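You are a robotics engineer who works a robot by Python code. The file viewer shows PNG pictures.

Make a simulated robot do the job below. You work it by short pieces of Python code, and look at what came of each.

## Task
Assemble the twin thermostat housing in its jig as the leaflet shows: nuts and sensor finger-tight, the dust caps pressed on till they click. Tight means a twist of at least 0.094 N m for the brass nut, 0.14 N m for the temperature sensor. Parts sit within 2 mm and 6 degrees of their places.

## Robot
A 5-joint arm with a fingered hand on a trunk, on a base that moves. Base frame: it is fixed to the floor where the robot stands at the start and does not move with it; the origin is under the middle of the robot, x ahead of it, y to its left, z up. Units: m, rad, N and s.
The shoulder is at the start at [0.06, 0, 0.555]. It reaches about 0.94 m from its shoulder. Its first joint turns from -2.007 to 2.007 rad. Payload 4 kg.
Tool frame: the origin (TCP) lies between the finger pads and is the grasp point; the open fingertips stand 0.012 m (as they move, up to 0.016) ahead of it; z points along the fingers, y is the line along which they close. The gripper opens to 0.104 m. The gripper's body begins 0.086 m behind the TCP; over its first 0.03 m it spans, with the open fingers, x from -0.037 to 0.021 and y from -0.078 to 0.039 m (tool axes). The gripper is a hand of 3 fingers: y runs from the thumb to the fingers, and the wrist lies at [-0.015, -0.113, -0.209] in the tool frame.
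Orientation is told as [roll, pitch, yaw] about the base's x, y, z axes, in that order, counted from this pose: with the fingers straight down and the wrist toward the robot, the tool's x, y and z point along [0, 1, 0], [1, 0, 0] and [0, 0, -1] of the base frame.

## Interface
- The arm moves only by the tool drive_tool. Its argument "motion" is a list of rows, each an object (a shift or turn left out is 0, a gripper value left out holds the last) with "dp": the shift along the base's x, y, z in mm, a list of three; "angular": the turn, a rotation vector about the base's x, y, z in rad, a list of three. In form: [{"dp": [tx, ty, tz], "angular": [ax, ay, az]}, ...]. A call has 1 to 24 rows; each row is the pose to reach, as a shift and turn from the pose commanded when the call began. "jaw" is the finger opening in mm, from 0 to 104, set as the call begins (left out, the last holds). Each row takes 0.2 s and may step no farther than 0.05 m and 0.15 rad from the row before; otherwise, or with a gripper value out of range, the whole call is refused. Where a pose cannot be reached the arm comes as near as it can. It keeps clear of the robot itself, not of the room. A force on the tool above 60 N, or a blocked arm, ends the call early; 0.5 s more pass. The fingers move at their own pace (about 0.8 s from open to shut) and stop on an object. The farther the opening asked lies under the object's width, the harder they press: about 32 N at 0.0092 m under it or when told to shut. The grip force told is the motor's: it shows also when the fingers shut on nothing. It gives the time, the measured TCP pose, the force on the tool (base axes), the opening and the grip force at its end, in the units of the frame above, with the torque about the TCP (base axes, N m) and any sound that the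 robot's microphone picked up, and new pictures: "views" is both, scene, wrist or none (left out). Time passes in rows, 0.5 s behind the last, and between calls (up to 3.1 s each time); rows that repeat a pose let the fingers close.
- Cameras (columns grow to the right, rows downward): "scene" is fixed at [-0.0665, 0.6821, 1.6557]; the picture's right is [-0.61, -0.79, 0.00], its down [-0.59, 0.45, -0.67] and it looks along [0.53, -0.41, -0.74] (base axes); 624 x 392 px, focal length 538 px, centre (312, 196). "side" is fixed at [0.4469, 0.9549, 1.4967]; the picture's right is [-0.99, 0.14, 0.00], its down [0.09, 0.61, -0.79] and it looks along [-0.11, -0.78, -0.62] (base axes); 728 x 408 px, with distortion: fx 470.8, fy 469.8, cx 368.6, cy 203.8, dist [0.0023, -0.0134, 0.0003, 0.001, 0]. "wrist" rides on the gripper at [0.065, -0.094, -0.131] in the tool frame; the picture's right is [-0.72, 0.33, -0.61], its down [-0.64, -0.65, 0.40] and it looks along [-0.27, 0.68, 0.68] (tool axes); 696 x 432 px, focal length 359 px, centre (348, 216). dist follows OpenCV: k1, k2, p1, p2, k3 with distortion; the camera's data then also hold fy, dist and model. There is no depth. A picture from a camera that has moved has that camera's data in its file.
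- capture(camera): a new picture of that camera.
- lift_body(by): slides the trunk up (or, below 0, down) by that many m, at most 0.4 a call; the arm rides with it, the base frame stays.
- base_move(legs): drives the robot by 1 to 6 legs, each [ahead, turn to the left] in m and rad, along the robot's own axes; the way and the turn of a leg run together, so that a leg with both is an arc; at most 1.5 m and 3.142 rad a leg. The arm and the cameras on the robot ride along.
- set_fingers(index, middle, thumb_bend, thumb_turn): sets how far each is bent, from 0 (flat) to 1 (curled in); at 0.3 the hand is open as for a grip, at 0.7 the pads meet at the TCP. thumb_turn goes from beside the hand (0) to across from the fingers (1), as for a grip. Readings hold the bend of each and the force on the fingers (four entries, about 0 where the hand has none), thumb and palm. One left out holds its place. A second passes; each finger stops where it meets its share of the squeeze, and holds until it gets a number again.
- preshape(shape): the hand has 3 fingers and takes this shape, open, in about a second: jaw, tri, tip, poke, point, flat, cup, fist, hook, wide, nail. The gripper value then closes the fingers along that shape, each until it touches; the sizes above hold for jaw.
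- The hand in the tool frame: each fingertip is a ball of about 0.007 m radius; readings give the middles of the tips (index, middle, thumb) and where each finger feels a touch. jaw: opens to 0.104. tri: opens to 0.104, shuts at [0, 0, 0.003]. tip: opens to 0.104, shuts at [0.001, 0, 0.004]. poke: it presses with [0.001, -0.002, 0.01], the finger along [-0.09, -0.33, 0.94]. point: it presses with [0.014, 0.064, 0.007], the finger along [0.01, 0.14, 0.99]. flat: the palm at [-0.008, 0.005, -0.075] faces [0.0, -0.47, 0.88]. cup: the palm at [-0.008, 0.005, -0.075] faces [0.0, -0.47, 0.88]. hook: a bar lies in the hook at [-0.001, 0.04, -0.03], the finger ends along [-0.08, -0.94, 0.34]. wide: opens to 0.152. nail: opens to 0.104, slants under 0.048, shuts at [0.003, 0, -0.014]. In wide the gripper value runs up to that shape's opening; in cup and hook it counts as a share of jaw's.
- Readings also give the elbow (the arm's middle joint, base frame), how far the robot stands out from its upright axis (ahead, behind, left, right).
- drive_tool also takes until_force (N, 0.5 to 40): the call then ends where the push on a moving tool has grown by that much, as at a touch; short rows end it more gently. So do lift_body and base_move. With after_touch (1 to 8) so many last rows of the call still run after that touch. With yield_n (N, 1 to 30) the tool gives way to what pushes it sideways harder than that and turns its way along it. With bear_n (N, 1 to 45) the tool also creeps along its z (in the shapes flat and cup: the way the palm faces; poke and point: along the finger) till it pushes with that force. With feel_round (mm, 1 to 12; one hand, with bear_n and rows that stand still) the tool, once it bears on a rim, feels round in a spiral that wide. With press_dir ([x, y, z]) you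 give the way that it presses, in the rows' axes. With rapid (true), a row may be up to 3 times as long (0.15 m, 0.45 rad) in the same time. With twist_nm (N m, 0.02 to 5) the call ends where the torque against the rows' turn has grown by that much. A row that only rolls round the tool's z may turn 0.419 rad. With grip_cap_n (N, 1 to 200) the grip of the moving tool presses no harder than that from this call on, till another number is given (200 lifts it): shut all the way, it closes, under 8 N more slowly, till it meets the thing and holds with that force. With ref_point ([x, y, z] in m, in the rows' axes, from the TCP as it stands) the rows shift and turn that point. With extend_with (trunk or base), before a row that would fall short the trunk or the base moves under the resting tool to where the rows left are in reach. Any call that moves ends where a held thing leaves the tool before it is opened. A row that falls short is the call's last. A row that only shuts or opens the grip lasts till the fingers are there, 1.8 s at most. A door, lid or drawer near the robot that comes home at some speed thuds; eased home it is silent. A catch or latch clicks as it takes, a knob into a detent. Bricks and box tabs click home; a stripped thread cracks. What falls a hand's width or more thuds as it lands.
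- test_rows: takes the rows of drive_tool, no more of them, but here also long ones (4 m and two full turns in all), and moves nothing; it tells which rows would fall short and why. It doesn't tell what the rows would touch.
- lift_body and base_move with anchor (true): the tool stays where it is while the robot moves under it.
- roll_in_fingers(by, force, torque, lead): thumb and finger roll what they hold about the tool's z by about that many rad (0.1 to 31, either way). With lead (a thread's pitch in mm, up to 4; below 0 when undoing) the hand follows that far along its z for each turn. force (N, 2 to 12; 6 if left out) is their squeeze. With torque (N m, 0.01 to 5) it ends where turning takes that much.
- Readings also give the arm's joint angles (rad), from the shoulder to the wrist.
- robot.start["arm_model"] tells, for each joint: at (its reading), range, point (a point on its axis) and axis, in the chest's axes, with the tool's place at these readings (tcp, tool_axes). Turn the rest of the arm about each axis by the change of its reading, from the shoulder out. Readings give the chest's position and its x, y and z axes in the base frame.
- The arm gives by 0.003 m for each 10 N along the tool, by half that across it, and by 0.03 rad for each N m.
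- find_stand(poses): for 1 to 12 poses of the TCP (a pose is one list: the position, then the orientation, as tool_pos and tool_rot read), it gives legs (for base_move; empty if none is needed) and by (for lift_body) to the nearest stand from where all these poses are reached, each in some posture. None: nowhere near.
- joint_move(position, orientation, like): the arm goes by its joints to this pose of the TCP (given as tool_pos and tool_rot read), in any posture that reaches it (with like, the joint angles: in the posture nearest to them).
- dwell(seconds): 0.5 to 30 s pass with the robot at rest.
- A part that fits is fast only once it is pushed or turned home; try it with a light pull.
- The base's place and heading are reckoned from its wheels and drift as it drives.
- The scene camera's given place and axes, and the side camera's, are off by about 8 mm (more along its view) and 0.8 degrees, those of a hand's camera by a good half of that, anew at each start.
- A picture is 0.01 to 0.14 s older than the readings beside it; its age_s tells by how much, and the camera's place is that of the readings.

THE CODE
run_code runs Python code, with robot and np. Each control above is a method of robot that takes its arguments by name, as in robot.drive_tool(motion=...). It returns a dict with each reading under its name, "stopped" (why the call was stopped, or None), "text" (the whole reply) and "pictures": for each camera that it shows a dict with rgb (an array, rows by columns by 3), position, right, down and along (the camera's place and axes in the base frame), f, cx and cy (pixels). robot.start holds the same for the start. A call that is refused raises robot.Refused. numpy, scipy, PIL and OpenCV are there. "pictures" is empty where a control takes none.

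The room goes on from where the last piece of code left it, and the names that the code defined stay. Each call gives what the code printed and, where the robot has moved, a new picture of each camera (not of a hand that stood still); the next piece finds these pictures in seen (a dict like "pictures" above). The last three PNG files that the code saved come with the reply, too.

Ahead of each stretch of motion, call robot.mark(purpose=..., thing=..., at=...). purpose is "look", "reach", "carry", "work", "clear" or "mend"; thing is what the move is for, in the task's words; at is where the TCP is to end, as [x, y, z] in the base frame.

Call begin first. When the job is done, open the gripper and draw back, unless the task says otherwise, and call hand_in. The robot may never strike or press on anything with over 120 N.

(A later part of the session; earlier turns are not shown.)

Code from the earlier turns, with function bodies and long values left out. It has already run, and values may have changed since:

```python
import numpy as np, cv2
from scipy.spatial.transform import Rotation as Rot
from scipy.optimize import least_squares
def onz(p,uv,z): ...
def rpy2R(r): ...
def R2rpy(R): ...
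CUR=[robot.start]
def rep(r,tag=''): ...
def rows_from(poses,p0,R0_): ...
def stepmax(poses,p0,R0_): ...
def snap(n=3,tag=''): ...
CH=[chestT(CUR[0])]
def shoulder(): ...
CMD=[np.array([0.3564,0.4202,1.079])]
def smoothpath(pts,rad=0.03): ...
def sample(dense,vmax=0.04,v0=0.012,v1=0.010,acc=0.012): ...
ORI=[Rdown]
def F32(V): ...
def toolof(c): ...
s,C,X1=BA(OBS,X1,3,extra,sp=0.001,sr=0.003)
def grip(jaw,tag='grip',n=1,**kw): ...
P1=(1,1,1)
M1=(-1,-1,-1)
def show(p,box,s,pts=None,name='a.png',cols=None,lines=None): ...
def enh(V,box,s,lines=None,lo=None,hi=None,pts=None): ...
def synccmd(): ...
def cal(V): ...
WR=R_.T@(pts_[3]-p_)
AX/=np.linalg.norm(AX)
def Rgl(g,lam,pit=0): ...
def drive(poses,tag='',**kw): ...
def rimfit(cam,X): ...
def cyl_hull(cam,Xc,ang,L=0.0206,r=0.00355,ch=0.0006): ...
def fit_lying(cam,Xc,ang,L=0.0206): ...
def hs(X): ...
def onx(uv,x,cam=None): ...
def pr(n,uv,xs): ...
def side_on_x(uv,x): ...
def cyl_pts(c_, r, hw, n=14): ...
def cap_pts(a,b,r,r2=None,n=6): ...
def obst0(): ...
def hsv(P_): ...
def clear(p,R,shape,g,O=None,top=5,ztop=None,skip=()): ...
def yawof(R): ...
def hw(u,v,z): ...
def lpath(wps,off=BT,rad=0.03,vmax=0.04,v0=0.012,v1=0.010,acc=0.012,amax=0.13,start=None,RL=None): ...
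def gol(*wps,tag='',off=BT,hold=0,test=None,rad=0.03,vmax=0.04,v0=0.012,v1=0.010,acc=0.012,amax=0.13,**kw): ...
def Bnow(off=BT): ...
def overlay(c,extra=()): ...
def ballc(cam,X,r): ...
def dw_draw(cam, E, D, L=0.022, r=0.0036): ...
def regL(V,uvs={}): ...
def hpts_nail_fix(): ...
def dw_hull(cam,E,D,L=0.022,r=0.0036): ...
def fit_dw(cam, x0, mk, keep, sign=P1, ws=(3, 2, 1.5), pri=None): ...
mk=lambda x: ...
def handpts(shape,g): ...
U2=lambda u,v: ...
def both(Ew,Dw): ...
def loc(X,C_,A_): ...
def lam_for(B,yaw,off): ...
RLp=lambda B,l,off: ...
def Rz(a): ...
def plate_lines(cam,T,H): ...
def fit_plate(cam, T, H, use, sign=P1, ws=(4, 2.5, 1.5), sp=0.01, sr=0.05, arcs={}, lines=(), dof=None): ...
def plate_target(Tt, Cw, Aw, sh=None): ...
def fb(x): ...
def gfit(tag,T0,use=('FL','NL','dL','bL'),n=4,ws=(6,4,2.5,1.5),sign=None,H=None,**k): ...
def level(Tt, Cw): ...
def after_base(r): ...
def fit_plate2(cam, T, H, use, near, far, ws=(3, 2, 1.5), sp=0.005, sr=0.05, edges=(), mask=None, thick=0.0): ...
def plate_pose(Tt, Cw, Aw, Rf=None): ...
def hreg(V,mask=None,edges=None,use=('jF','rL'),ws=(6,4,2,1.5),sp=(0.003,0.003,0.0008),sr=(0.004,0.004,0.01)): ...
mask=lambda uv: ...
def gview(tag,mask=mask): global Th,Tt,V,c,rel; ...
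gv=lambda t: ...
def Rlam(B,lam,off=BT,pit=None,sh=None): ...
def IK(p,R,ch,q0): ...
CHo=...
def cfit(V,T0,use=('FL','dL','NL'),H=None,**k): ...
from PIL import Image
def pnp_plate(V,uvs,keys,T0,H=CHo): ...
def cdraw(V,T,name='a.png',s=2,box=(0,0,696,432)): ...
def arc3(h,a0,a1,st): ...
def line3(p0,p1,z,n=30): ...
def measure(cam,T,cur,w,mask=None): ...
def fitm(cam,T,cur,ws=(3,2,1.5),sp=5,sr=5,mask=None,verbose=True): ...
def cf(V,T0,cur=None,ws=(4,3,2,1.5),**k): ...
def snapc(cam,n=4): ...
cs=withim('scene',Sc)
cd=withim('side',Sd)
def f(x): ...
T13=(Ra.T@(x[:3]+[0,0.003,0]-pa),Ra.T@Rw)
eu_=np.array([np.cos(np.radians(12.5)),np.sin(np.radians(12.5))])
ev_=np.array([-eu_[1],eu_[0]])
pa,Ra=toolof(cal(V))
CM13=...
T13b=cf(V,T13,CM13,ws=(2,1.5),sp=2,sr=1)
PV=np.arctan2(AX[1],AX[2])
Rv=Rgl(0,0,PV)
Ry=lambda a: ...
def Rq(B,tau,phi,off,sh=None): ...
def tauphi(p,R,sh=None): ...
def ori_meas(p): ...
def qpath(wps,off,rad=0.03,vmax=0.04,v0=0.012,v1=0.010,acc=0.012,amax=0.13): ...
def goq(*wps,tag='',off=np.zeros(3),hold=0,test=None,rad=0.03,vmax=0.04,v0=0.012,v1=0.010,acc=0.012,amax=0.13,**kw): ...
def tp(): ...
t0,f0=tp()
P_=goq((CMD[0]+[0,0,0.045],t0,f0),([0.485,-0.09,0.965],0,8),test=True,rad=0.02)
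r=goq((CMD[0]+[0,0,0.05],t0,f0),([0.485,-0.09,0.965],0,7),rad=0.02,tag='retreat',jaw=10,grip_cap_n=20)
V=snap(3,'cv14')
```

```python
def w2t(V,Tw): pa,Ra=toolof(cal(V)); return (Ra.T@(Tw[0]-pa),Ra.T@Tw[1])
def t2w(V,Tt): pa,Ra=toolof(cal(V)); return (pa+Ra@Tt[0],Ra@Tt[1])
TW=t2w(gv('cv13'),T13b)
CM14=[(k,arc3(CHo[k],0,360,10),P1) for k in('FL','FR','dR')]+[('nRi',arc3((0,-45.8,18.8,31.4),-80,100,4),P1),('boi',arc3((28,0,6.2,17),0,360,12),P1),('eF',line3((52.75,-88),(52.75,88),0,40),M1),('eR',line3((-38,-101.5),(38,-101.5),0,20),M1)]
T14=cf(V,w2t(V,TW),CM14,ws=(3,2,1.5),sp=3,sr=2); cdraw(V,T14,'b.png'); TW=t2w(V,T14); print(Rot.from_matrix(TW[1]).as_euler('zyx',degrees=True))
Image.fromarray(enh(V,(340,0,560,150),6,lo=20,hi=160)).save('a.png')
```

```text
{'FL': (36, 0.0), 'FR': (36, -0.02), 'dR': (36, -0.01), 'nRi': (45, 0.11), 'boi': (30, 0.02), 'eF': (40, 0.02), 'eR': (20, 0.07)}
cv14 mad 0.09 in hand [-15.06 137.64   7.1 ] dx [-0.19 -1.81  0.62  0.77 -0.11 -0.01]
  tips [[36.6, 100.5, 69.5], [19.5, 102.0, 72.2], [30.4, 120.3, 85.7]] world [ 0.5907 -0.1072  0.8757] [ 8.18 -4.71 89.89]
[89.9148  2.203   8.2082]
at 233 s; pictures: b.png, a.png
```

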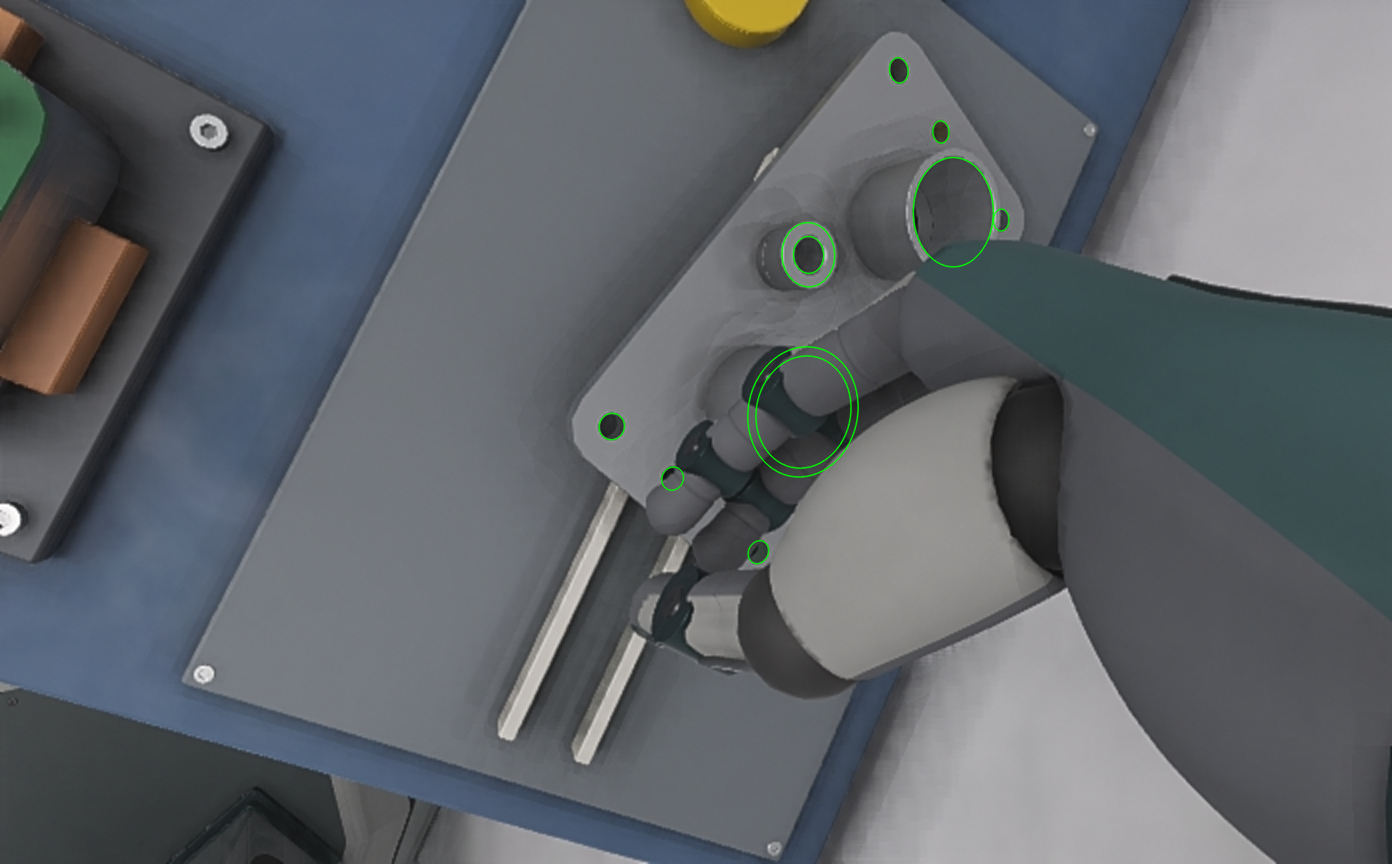

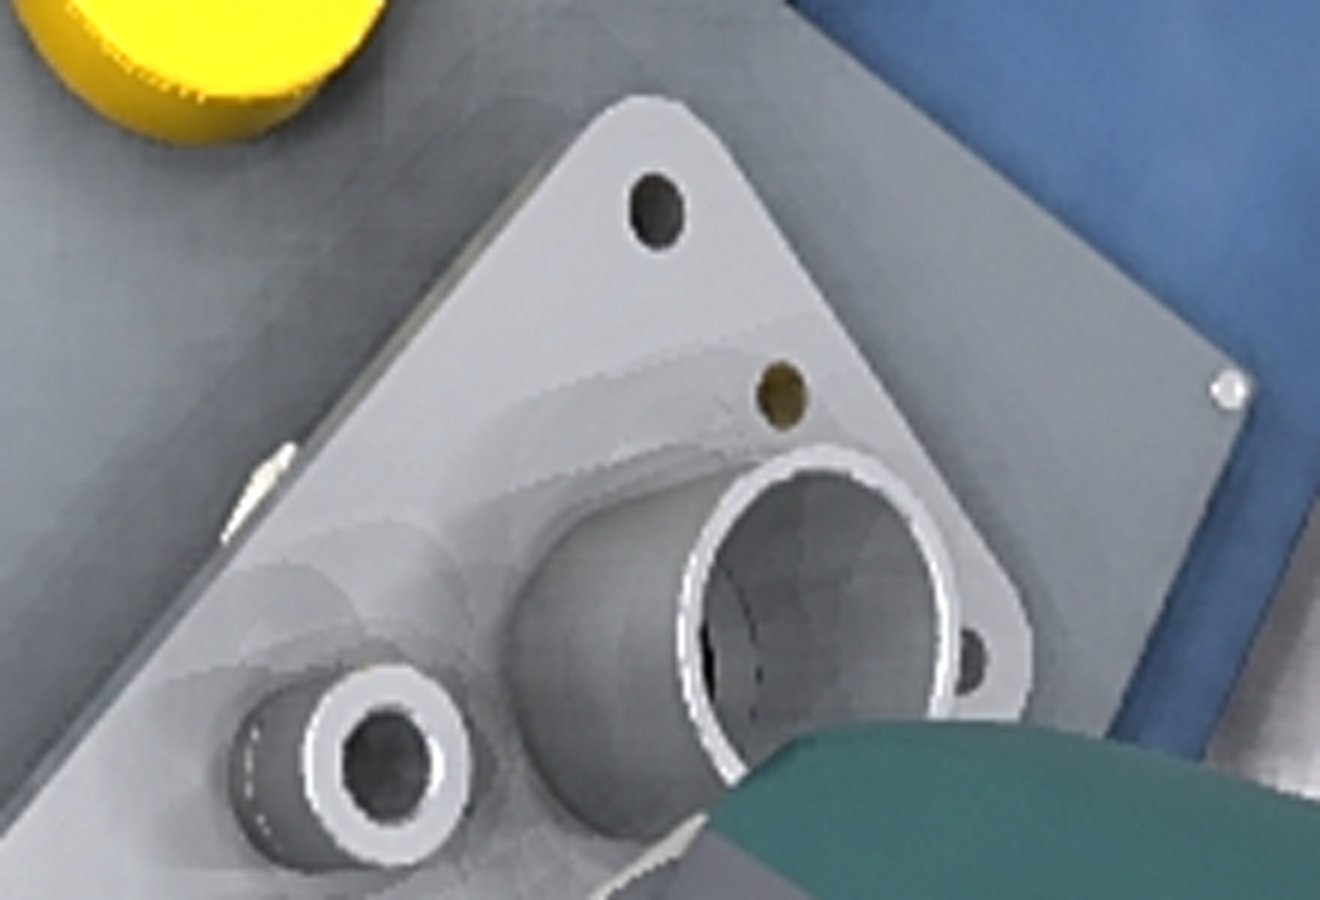

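```python
robot.mark(purpose='mend',thing='cover',at=[0.485,-0.09,0.965])
r=rep(robot.base_move(legs=[[0.07,-1.11],[0.115,0.0]],anchor=True),'base in'); after_base(r)
print(r['joint angles'],r['stands out'],tp())
V=snap(3,'cv15'); V['ch']=CH[0]
```

```text
base in | clock=244.8 pos=[0.4839, -0.0991, 0.9645] rot=[-0.002, 0.643, -0.031] force=[-0.4, -0.6, -0.6] torque=[-0.01, 0.0, 0.01] gap=0.0107 grip=0.2  
[0.0177, 0.0059, 0.275] shoulder [0.0751 0.0213 1.0421] cmd [ 0.4841 -0.0989  0.9643] [-0.0013  0.6428 -0.0309]
[0.569, 0.321, 0.0, 1.798, 0.0, 1.019, -0.267] [0.508, 0.286, 0.326, 0.326] (np.float64(0.21714440851593056), np.float64(15.337512355227384))
at 245 s; pictures: scene, wrist, side
```

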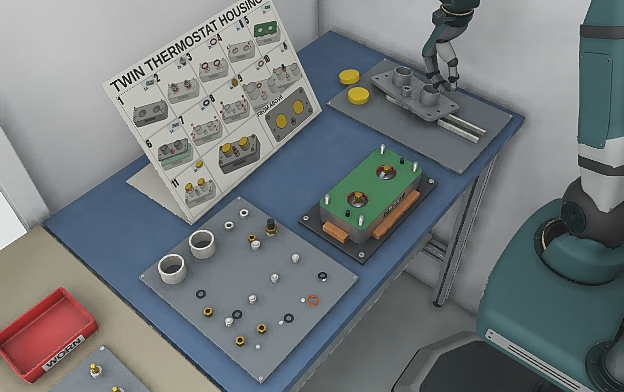

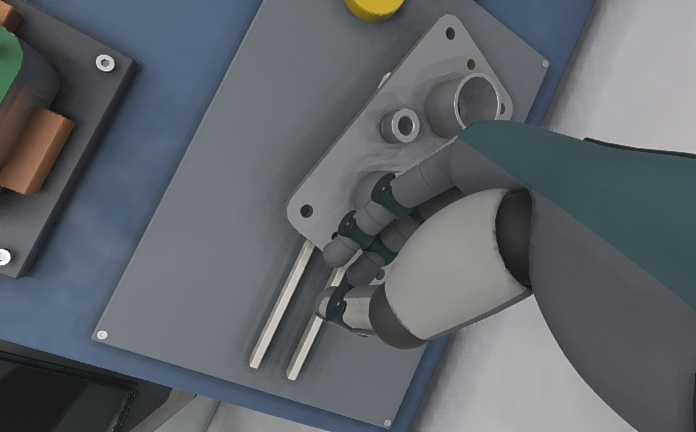

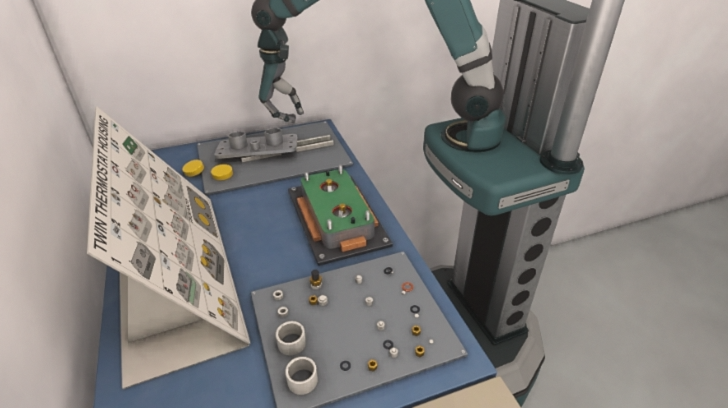

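```python
TW_S1=TW
T15=cf(V,T14,CM14,ws=(4,3,2,1.5),sp=3,sr=2); TW=t2w(V,T15); print(Rot.from_matrix(TW[1]).as_euler('zyx',degrees=True))
V14=gv('cv14')
def screws(Vv,uvs,z):
    c=cal(Vv); return np.array([onz(c,uv,zz) for uv,zz in zip(uvs,z)])
def blob(Vv,uv,w=9,th=None):
    a=F32(Vv).mean(-1); x0,y0=int(uv[0])-w,int(uv[1])-w; x0=max(x0,0); s=a[y0:y0+2*w+1,x0:x0+2*w+1]; m=np.clip(s-(np.median(s)+0.35*(s.max()-np.median(s))),0,None)>0
    from scipy.ndimage import binary_fill_holes
    m=binary_fill_holes(m); yy,xx=np.nonzero(m); return (x0+xx.mean()+.5,y0+yy.mean()+.5)
A_=screws(V14,[blob(V14,(104,66),14),blob(V14,(102,337)),blob(V14,(387,424),6),blob(V14,(545,65),6)],[X1['jigFL'][2],0.858,0.858,0.858])
B_=screws(V,[blob(V,(105,63),14),blob(V,(102,335)),blob(V,(387,423),6),blob(V,(545,64),6)],[X1['jigFL'][2],0.858,0.858,0.858])
def rigid2(A,B):
    a=A[:,:2]-A[:,:2].mean(0); b=B[:,:2]-B[:,:2].mean(0); th=np.arctan2((a[:,0]*b[:,1]-a[:,1]*b[:,0]).sum(),(a*b).sum()); R=Rz(th); t=np.r_[B[:,:2].mean(0)-R[:2,:2]@A[:,:2].mean(0),0]; print('rigid',np.degrees(th).round(2),t.round(4),((A@R.T+t-B)[:,:2]*1e3).round(1).tolist()); return R,t
G12=rigid2(A_,B_); print(A_.round(4),B_.round(4)); print(G12[0]@TW_S1[0]+G12[1],TW[0])
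print({k:np.round(v,4) for k,v in X1.items() if 'jig' in k})
```

```text
{'FL': (36, 0.04), 'FR': (36, -0.02), 'dR': (36, -0.03), 'nRi': (45, 0.04), 'boi': (30, 0.03), 'eF': (40, 0.03), 'eR': (20, 0.1)}
cv15 mad 0.09 in hand [-14.62 138.61   6.16] dx [ 0.44  0.96 -0.94  0.05  0.25  0.01]
  tips [[36.1, 102.0, 69.3], [19.0, 103.3, 72.0], [30.0, 121.7, 85.5]] world [ 0.5918 -0.1169  0.8761] [ 8.05 -4.88 89.06]
[89.0948  1.9597  8.2659]
rigid -0.83 [ 0.0028 -0.0013  0.    ] [[0.2, -0.1], [0.1, -0.2], [0.3, 0.2], [-0.5, 0.1]]
[[ 0.495   0.0831  0.8622]
 [ 0.3571 -0.0218  0.858 ]
 [ 0.4126 -0.2421  0.858 ]
 [ 0.7484 -0.1572  0.858 ]] [[ 0.4988  0.0748  0.8622]
 [ 0.3595 -0.0281  0.858 ]
 [ 0.4116 -0.2496  0.858 ]
 [ 0.7494 -0.1695  0.858 ]]
[ 0.592  -0.1171  0.8757] [ 0.5918 -0.1169  0.8761]
{'jigFL': array([0.4415, 0.3111, 0.8622]), 'jigNL': array([0.3131, 0.2803, 0.8631])}
at 245 s; pictures: none, as the robot has not moved
```

```python
def incover(p,R,Tw,Pt): return ((p+np.atleast_2d(Pt)@R.T-Tw[0])@Tw[1]*1e3)
FM=np.array([0.0001,0.035,0.0041]); THB=np.array([0.0003,-0.035,0.0032])
def Lpose(Tw,vf,hf,threl,uf=0,ut=0):
    B=Tw[0]+Tw[1]@np.array([uf,vf,hf])*1e-3
    def f(x):
        p,R=Rq(B,x[0],x[1],FM); yc=Tw[1].T@R[:,1]; return [incover(p,R,Tw,THB)[0,0]-ut,np.degrees(np.arctan2(-yc[2],-yc[1]))-threl]
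    so=least_squares(f,[0.1,0.2]); return B,np.degrees(so.x[0]),np.degrees(so.x[1])
B,ta,ph=Lpose(TW,-112,-6.5,29); print(B,ta,ph); p,R=Rq(B,np.radians(ta),np.radians(ph),FM)
print(p,np.degrees(R2rpy(R)),incover(p,R,TW,np.array([[0.0083,0.035,0.0038],[-0.008,0.035,0.0044],THB])).round(1))
print('lean rel',np.degrees(np.arcsin((TW[1].T@R[:,0])[2])))
Bh=B+[0,0,0.028]
P_=goq((Bh+[-0.05,0,0.05],ta,ph),(Bh+[0,0,0.03],ta,ph),(Bh,ta,ph),off=FM,test=True,rad=0.025)
for p,R in P_: print(incover(p,R,TW,np.array([FM,THB])).round(0).tolist())
```

```text
[ 0.7035 -0.1171  0.8656] 6.704843977240988 19.222999017377656
[ 0.6755 -0.1192  0.887 ] [-2.5619 30.682   4.3856] [[   8.1 -111.3   -7.8]
 [  -8.  -112.7   -5.3]
 [  -0.   -51.2   28.2]]
lean rel -10.619007674307271
8 [0.036 0.039] every row is in reach
[[23.0, 69.0, 59.0], [30.0, 126.0, 99.0]]
[[21.0, 43.0, 61.0], [26.0, 101.0, 100.0]]
[[17.0, 8.0, 64.0], [21.0, 67.0, 101.0]]
[[14.0, -28.0, 67.0], [16.0, 32.0, 102.0]]
[[10.0, -64.0, 65.0], [12.0, -3.0, 100.0]]
[[9.0, -97.0, 55.0], [9.0, -36.0, 89.0]]
[[6.0, -110.0, 35.0], [6.0, -50.0, 70.0]]
[[4.0, -111.0, 21.0], [4.0, -50.0, 56.0]]
at 245 s; pictures: scene, wrist, side
```

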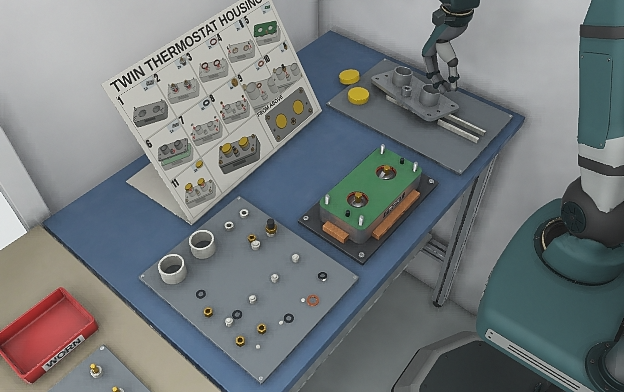

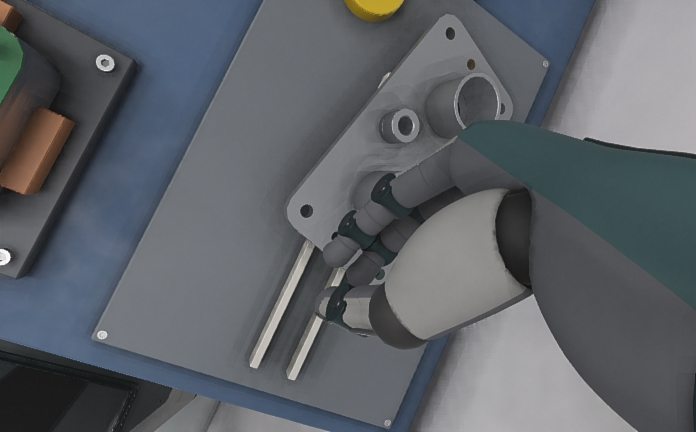

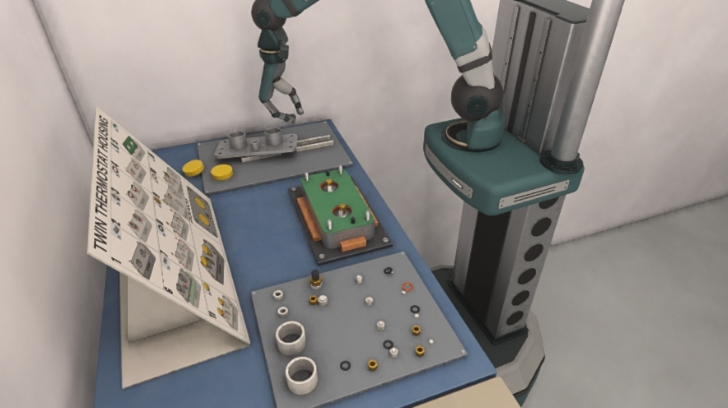

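```python
Bh=B+[0.001,0,0.016]
robot.mark(purpose='reach',thing='cover',at=[0.675,-0.119,0.886])
r=goq((Bh+[-0.05,0,0.06],ta,ph),(Bh+[0,0,0.035],ta,ph),(Bh,ta,ph),off=FM,rad=0.025,tag='hover L',jaw=55,grip_cap_n=20,v1=0.007)
print(r['fingertips'],r['joint angles'])
V=snap(3,'cv16'); V['ch']=CH[0]
cdraw(V,w2t(V,TW))
```

```text
hover L | clock=246.8 pos=[0.678, -0.1208, 0.9028] rot=[-0.044, 0.537, 0.072] force=[-0.2, 0.8, -0.5] torque=[-0.03, 0.03, 0.02] gap=0.0533 grip=0.2  
    joints allow a turn about the tool's z of: [0.0, 0.0]
[[0.0095, 0.0341, 0.0035], [-0.0078, 0.0344, 0.0037], [0.0003, -0.0359, 0.0031]] [0.508, 0.883, 0.0, 1.04, 0.0, 1.103, -0.333]
at 247 s; pictures: scene, wrist, side, a.png
```

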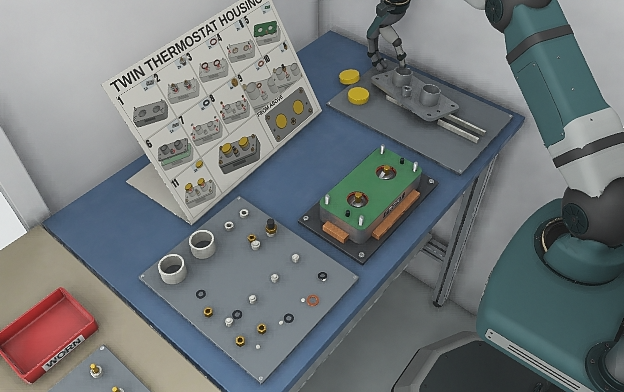

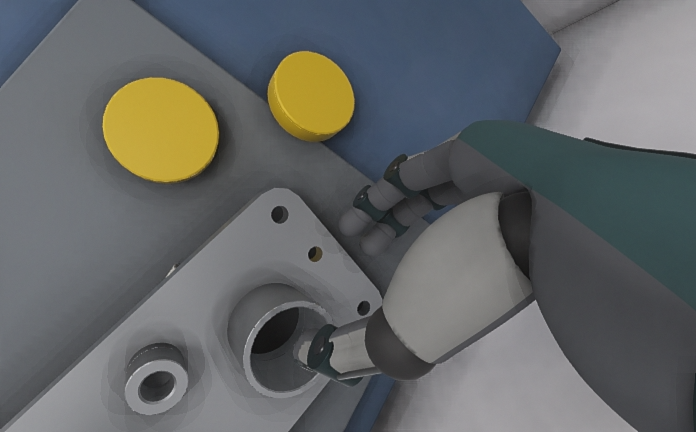

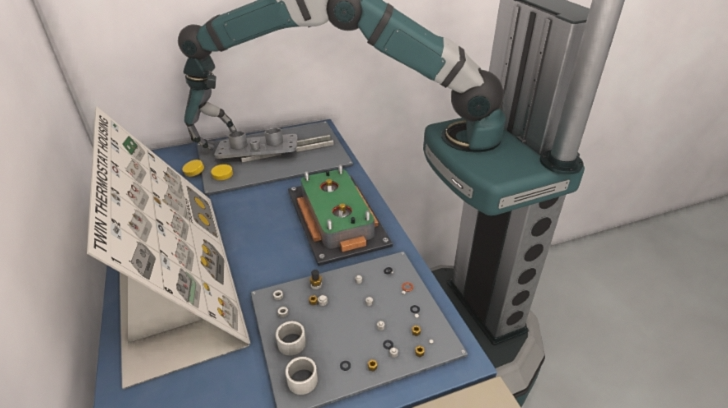

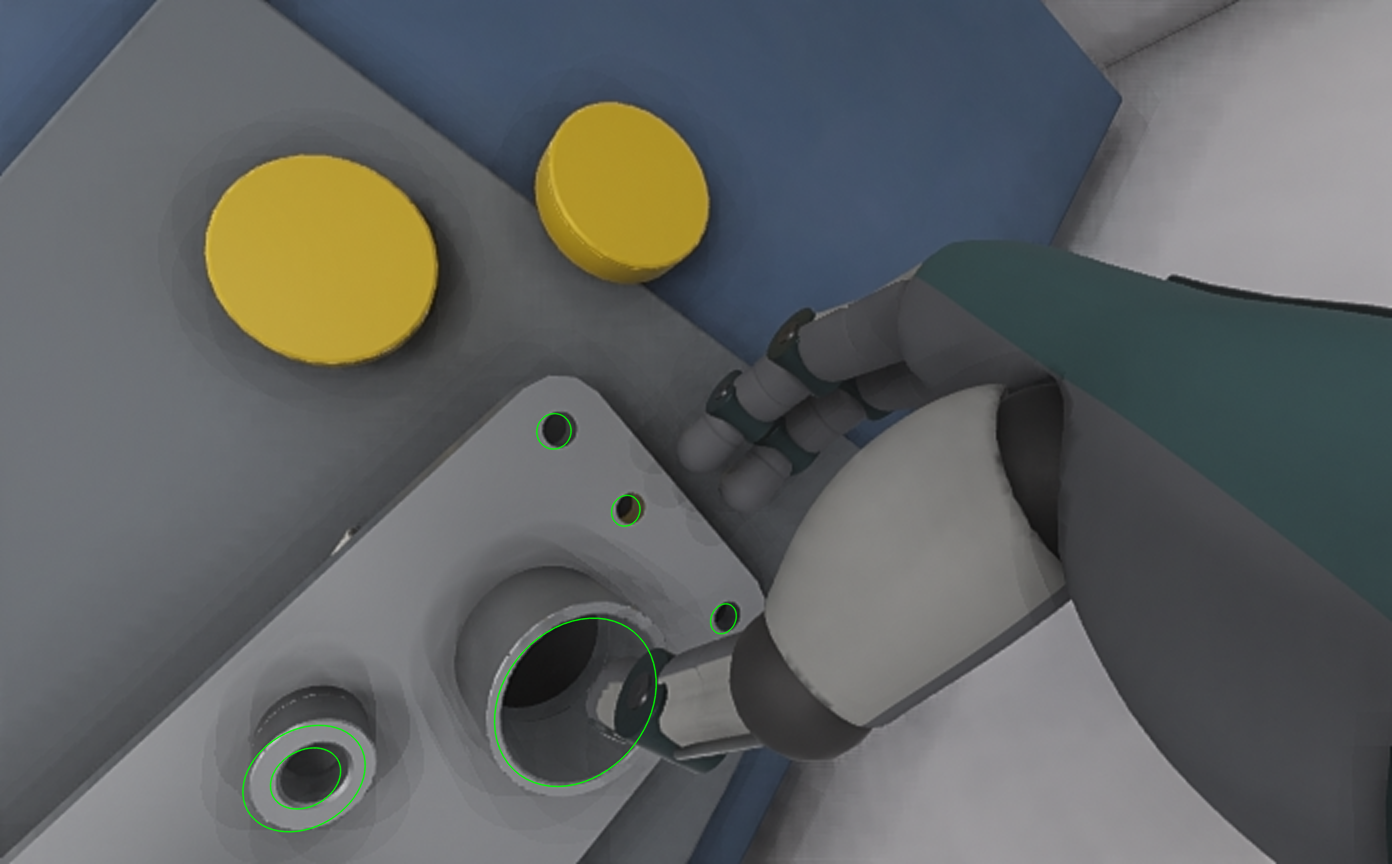

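```python
def rmask(uv): return ~((uv[:,0]>290)&(uv[:,1]>318)&(uv[:,1]<395)&(uv[:,0]<420))&~((uv[:,0]>378)&(uv[:,1]>270))
CML=[(k,arc3(CHo[k],0,360,10),P1) for k in('FR','dR','NR')]+[('nRi',arc3((0,-45.8,18.8,31.4),-80,170,4),P1),('boi',arc3((28,0,6.2,17),0,360,12),P1),('eF',line3((52.75,-88),(52.75,50),0,40),M1),('eR',line3((-38,-101.5),(38,-101.5),0,20),M1),('eN',line3((-52.75,-25),(-52.75,10),0,12),M1)]
T16=cf(V,w2t(V,TW),CML,ws=(4,3,2,1.5),sp=3,sr=2,mask=rmask); cdraw(V,T16); TW=t2w(V,T16); print(Rot.from_matrix(TW[1]).as_euler('zyx',degrees=True))
pa,Ra=toolof(cal(V)); print(pa,CMD[0],np.degrees(R2rpy(Ra)),np.degrees(R2rpy(CMD[1])))
for cn in ((53,-98),(-50,-98)): print(TW[0]+TW[1]@np.array([*cn,-8])*1e-3)
```

```text
{'FR': (36, 0.07), 'dR': (36, 0.07), 'NR': (36, -0.01), 'nRi': (54, 0.17), 'boi': (29, 0.17), 'eF': (38, -0.02), 'eR': (20, 0.15)}
cv16 mad 0.11 in hand [ 12.7  -59.03  66.52] dx [-0.72  1.59 -0.   -0.42 -0.15  0.27]
  tips [[10.4, -111.7, 8.8], [-6.6, -113.7, 11.6], [1.2, -51.8, 45.0]] world [ 0.5932 -0.1175  0.8753] [ 7.75 -4.99 89.  ]
[89.0524  1.6962  8.139 ]
[ 0.6787 -0.1211  0.9027] [ 0.6765 -0.1192  0.903 ] [-2.4957 30.7601  4.1537] [-2.5619 30.682   4.4062]
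[ 0.6918 -0.0651  0.8717]
[ 0.6901 -0.1671  0.8572]
at 247 s; pictures: a.png
```

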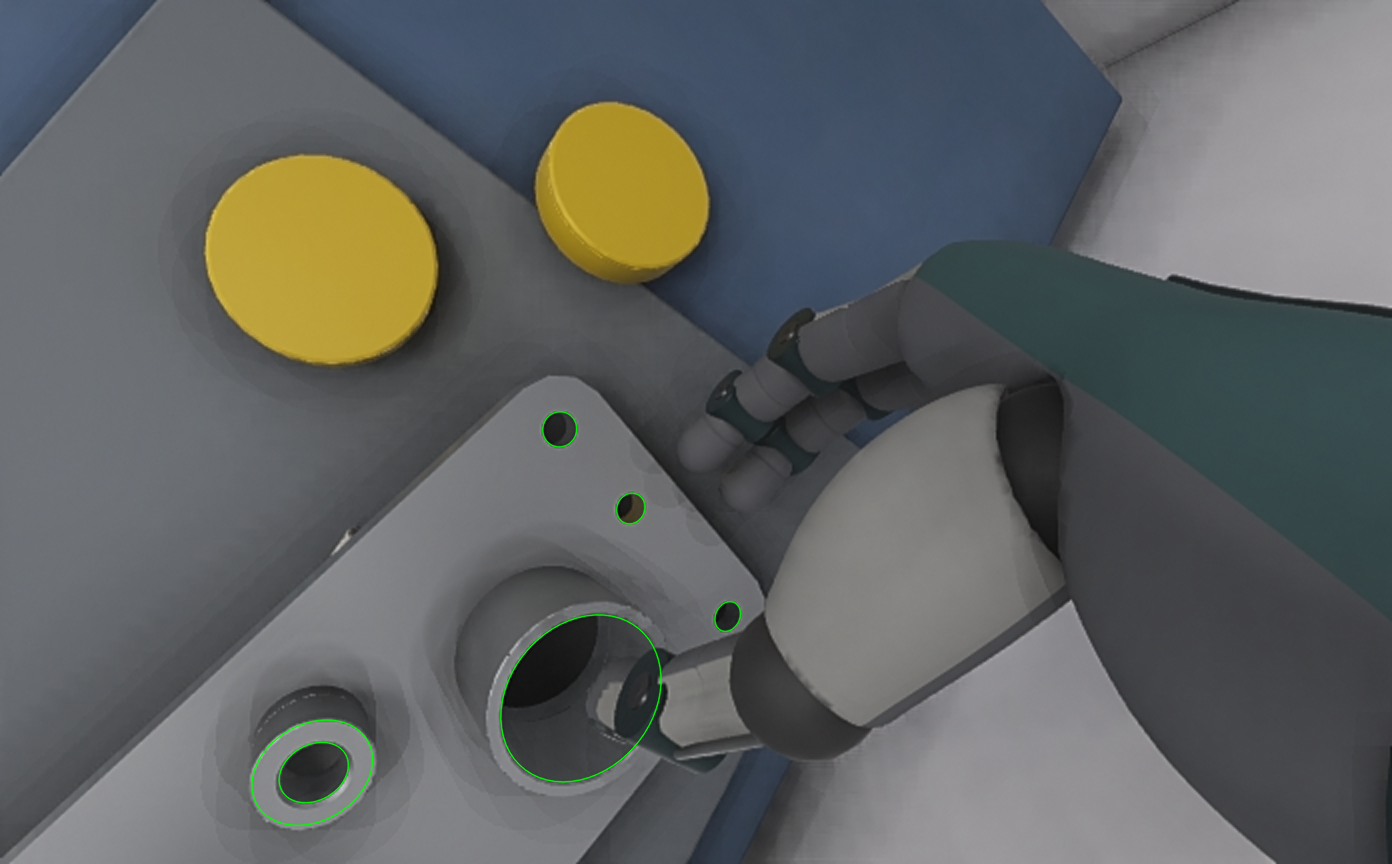

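```python
B0=Bnow(FM); ta,ph=tp()
dW=np.array([-0.0031,0.0013,-0.0172])
r=goq((B0+[-0.0005,0.001,-0.012],ta,ph),(B0+dW,ta,ph),off=FM,rad=0.004,tag='down L',vmax=0.007,v0=0.006,v1=0.002,acc=0.003,hold=1)
print(r['fingertips'],r['finger forces'])
V=snap(3,'cv17'); V['ch']=CH[0]
def rmask(uv): return ~((uv[:,0]>290)&(uv[:,1]>318)&(uv[:,1]<395)&(uv[:,0]<420))&~((uv[:,0]>365)&(uv[:,1]>270))&~((uv[:,0]>335)&(uv[:,1]<262))
T17=cf(V,w2t(V,TW),CML,ws=(4,3,2,1.5),sp=3,sr=2,mask=rmask); cdraw(V,T17); TW=t2w(V,T17)
```

```text
down L | clock=247.9 pos=[0.674, -0.1182, 0.8873] rot=[-0.043, 0.534, 0.074] force=[0.9, 0.0, 3.0] torque=[0.04, -0.1, -0.01] gap=0.0529 grip=0.1  
    touch: [[0.0112, 0.0348, 0.0108], -, -]
    joints allow a turn about the tool's z of: [0.0, 0.0]
[[0.0095, 0.0341, 0.0035], [-0.0078, 0.0344, 0.0037], [0.0003, -0.0359, 0.0031]] [2.8, 0.1, 0.0, 0.0, 0.0, 0.0]
   {'FR': (36, 0.09), 'dR': (22, 0.23), 'nRi': (54, 0.18), 'boi': (30, 0.08), 'eF': (36, -0.0), 'eR': (5, 0.17)}
cv17 mad 0.15 in hand [  9.61 -64.82  50.13] dx [-0.01 -0.42 -0.34  0.59 -0.62  0.27]
  tips [[10.2, -108.6, -7.7], [-6.8, -110.6, -5.0], [0.7, -48.5, 28.0]] world [ 0.593  -0.1175  0.8758] [ 7.65 -4.43 89.03]
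at 248 s; pictures: scene, wrist, side, a.png
```

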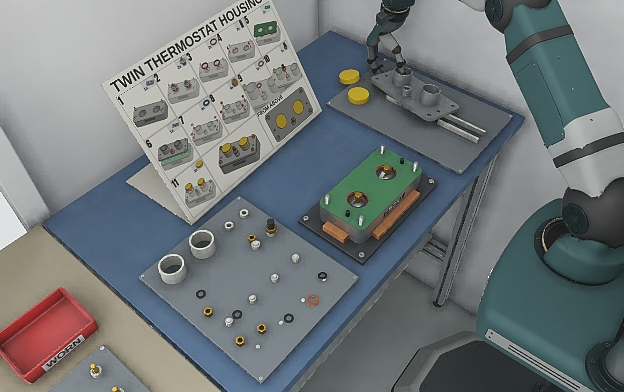

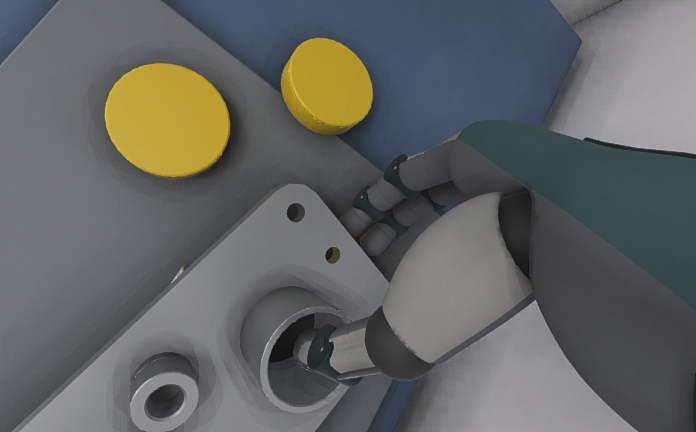

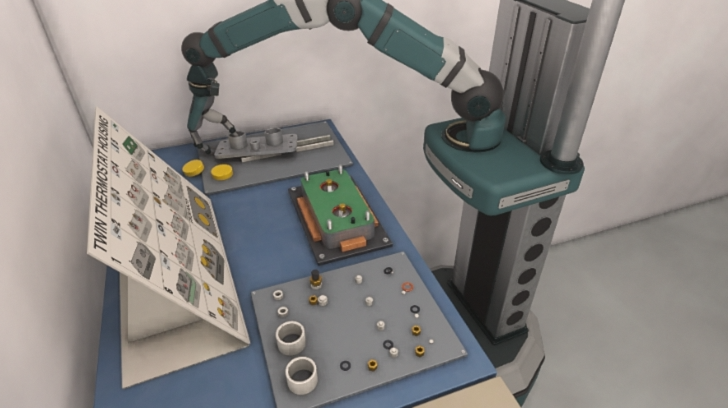

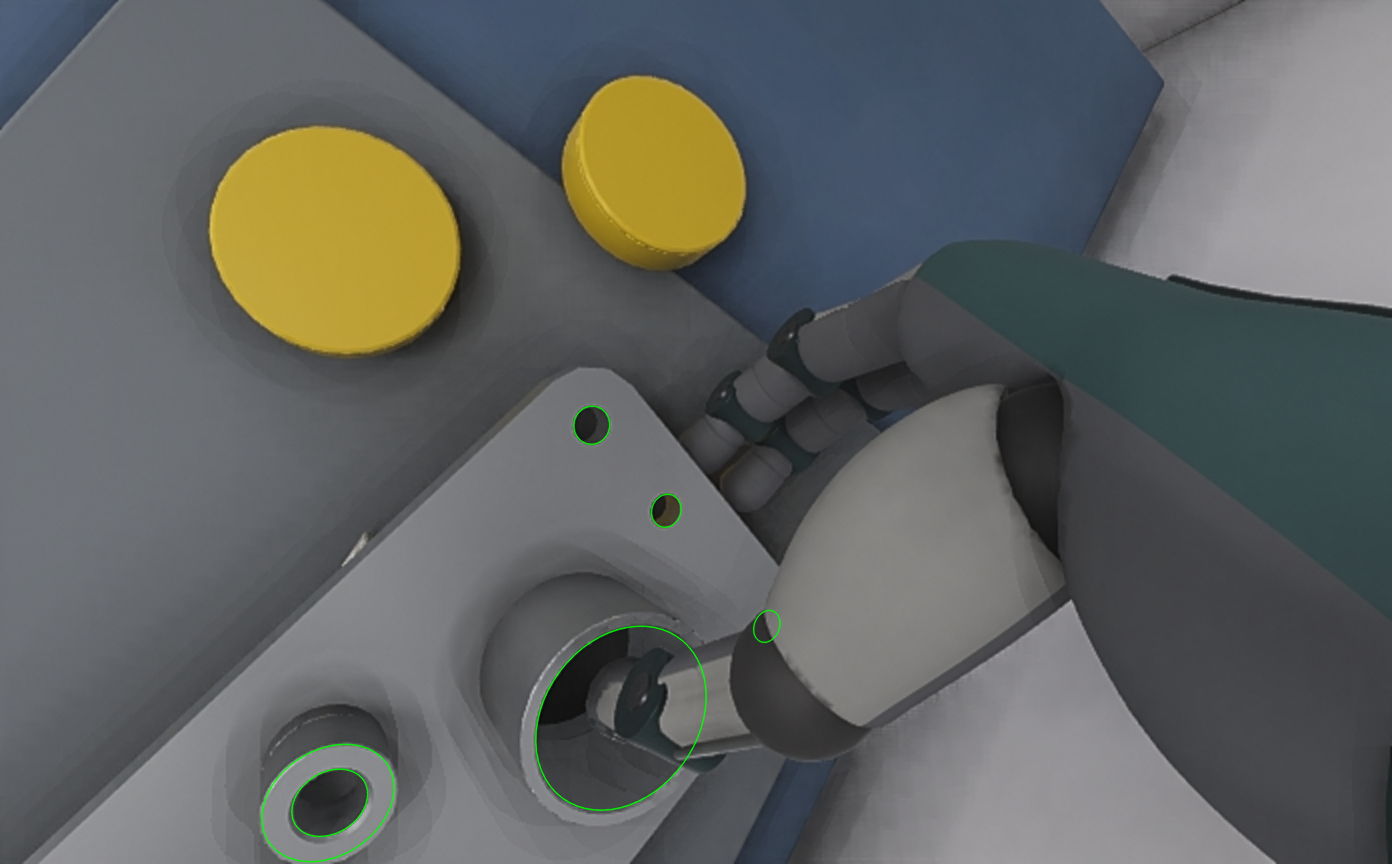

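```python
r=grip(0,'shut L',n=6,grip_cap_n=17)
V=snap(3,'cv18'); V['ch']=CH[0]
T18=cf(V,T17,CML,ws=(6,4,3,2,1.5),sp=3,sr=2,mask=rmask); cdraw(V,T18); print(r['bend'])
```

```text
shut L | clock=250.1 pos=[0.6742, -0.1175, 0.8852] rot=[-0.048, 0.527, 0.071] force=[-0.4, -1.1, 0.2] torque=[0.0, -0.34, 0.02] gap=0.0401 grip=17.0  
    mean force: [0.37, 0.06, 0.67]
    touch: [[0.009, 0.0254, 0.0061], [-0.0077, 0.0233, 0.0056], [0.0011, -0.0233, -0.0076]]
    joints allow a turn about the tool's z of: [0.0, 0.0]
   tips [[0.0089, 0.029, 0.0041], [-0.0084, 0.0274, 0.0038], [0.0006, -0.0253, 0.0027]] ff [7.5, 8.4, 0.1, 0.1, 15.9, 0.0]
   {'FR': (36, 0.09), 'dR': (27, 0.16), 'nRi': (51, 0.05), 'boi': (29, 0.16), 'eF': (35, -0.0), 'eR': (6, 0.15)}
cv18 mad 0.12 in hand [  9.6  -67.97  47.88] dx [-0.01 -3.15 -2.25  3.51 -1.16  0.07]
  tips [[9.3, -105.9, -5.4], [-7.7, -106.3, -1.6], [0.5, -58.9, 21.8]] world [ 0.5918 -0.1173  0.8769] [ 8.14 -2.49 89.14]
[0.53, 0.54, 0.56, 1.0]
at 250 s; pictures: scene, wrist, side, a.png
```

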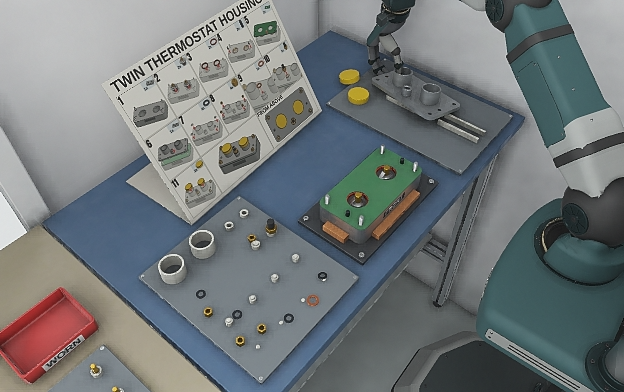

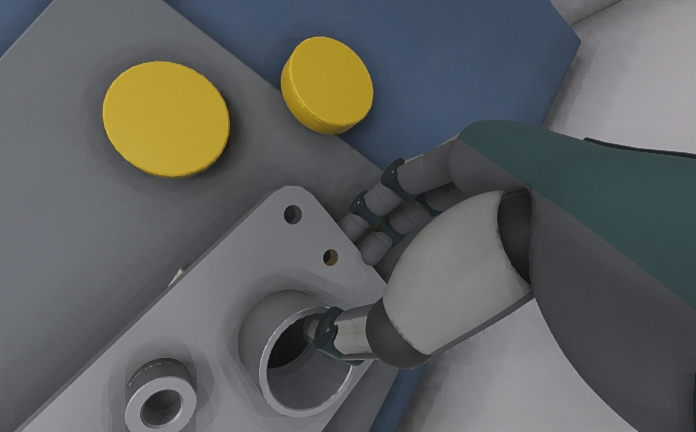

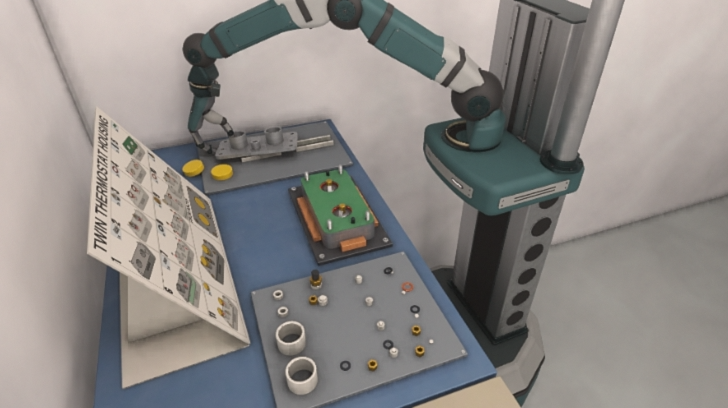

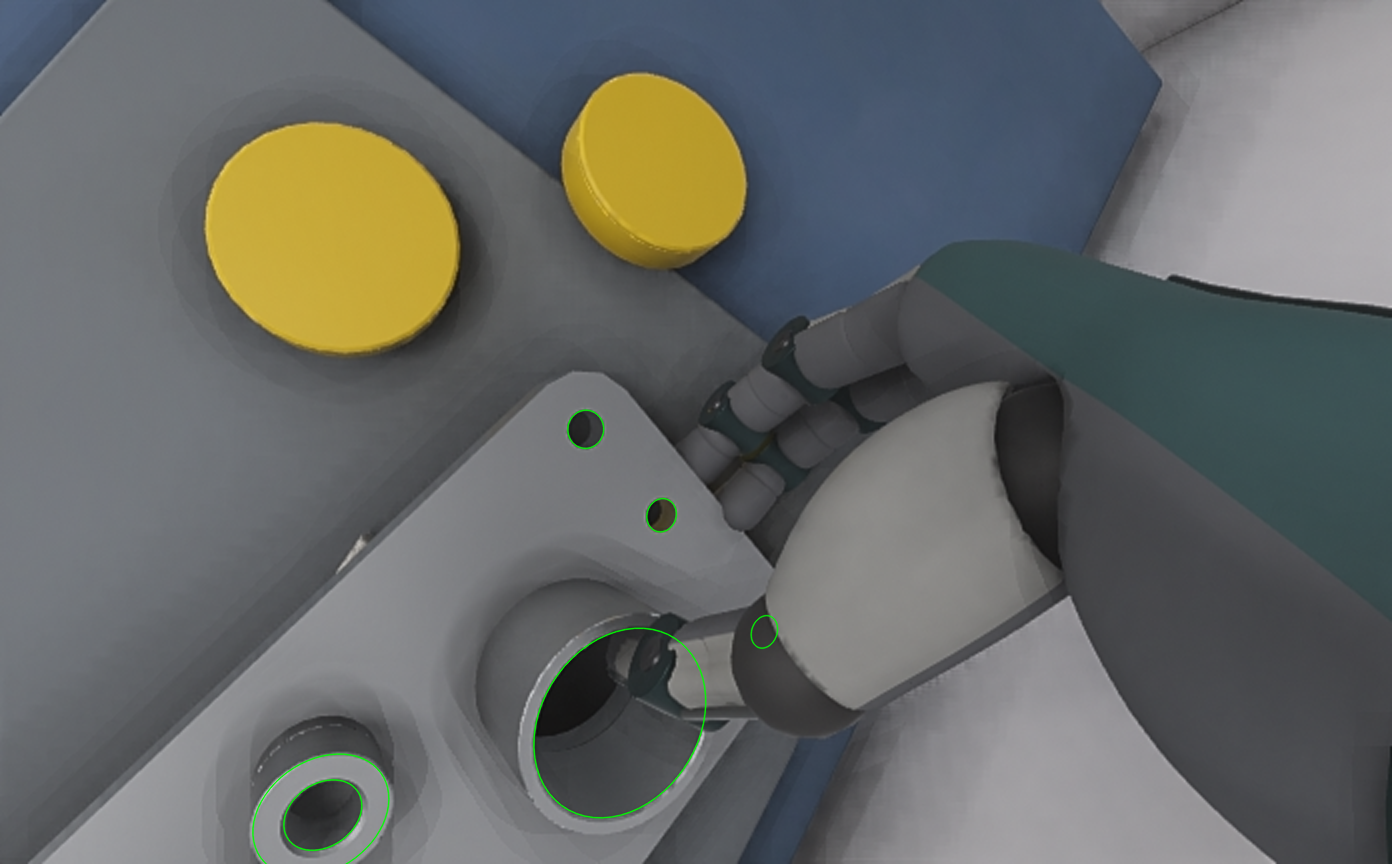

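```python
for t,T in (('cv16',T16),('cv17',T17),('cv18',T18)):
    Vv=gv(t); Tw=t2w(Vv,T); pa,Ra=toolof(cal(Vv)); print(t,Rot.from_matrix(Tw[1]).as_euler('zyx',degrees=True).round(2),'pa',pa.round(4))
    print('   corners z',[(Tw[0]+Tw[1]@np.array([*cn,-8])*1e-3)[2].round(4) for cn in ((50,-98),(0,-101.5),(-50,-98),(-50,98),(50,98),(19,-42),(-3.5,51))],'tips z',(pa+np.array(Vv['r']['fingertips'])@Ra.T)[:,2].round(4))
print(CMD[0])
Sd2=snapc('side'); Sc2=snapc('scene'); show(Sd2,(170,100,320,190),8,name='a.png'); show(Sc2,(340,30,480,140),8,name='b.png')
Image.fromarray(enh(V,(260,170,420,330),7,lo=15,hi=130)).save('c.png')
```

```text
cv16 [89.05  1.7   8.14] pa [ 0.6787 -0.1211  0.9027]
   corners z [np.float64(0.8713), np.float64(0.8641), np.float64(0.8572), np.float64(0.8634), np.float64(0.8775), np.float64(0.8687), np.float64(0.8685)] tips z [0.8819 0.8822 0.9184]
cv17 [89.05  2.    7.72] pa [ 0.6748 -0.1189  0.8862]
   corners z [np.float64(0.8709), np.float64(0.8641), np.float64(0.8576), np.float64(0.8648), np.float64(0.8782), np.float64(0.8689), np.float64(0.8693)] tips z [0.8655 0.8658 0.9018]
cv18 [89.07  3.55  6.82] pa [ 0.6751 -0.1187  0.8844]
   corners z [np.float64(0.8686), np.float64(0.8625), np.float64(0.8569), np.float64(0.8693), np.float64(0.8811), np.float64(0.8685), np.float64(0.8718)] tips z [0.8659 0.8677 0.8948]
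[ 0.6734 -0.1179  0.8858]
at 250 s; pictures: a.png, b.png, c.png
```

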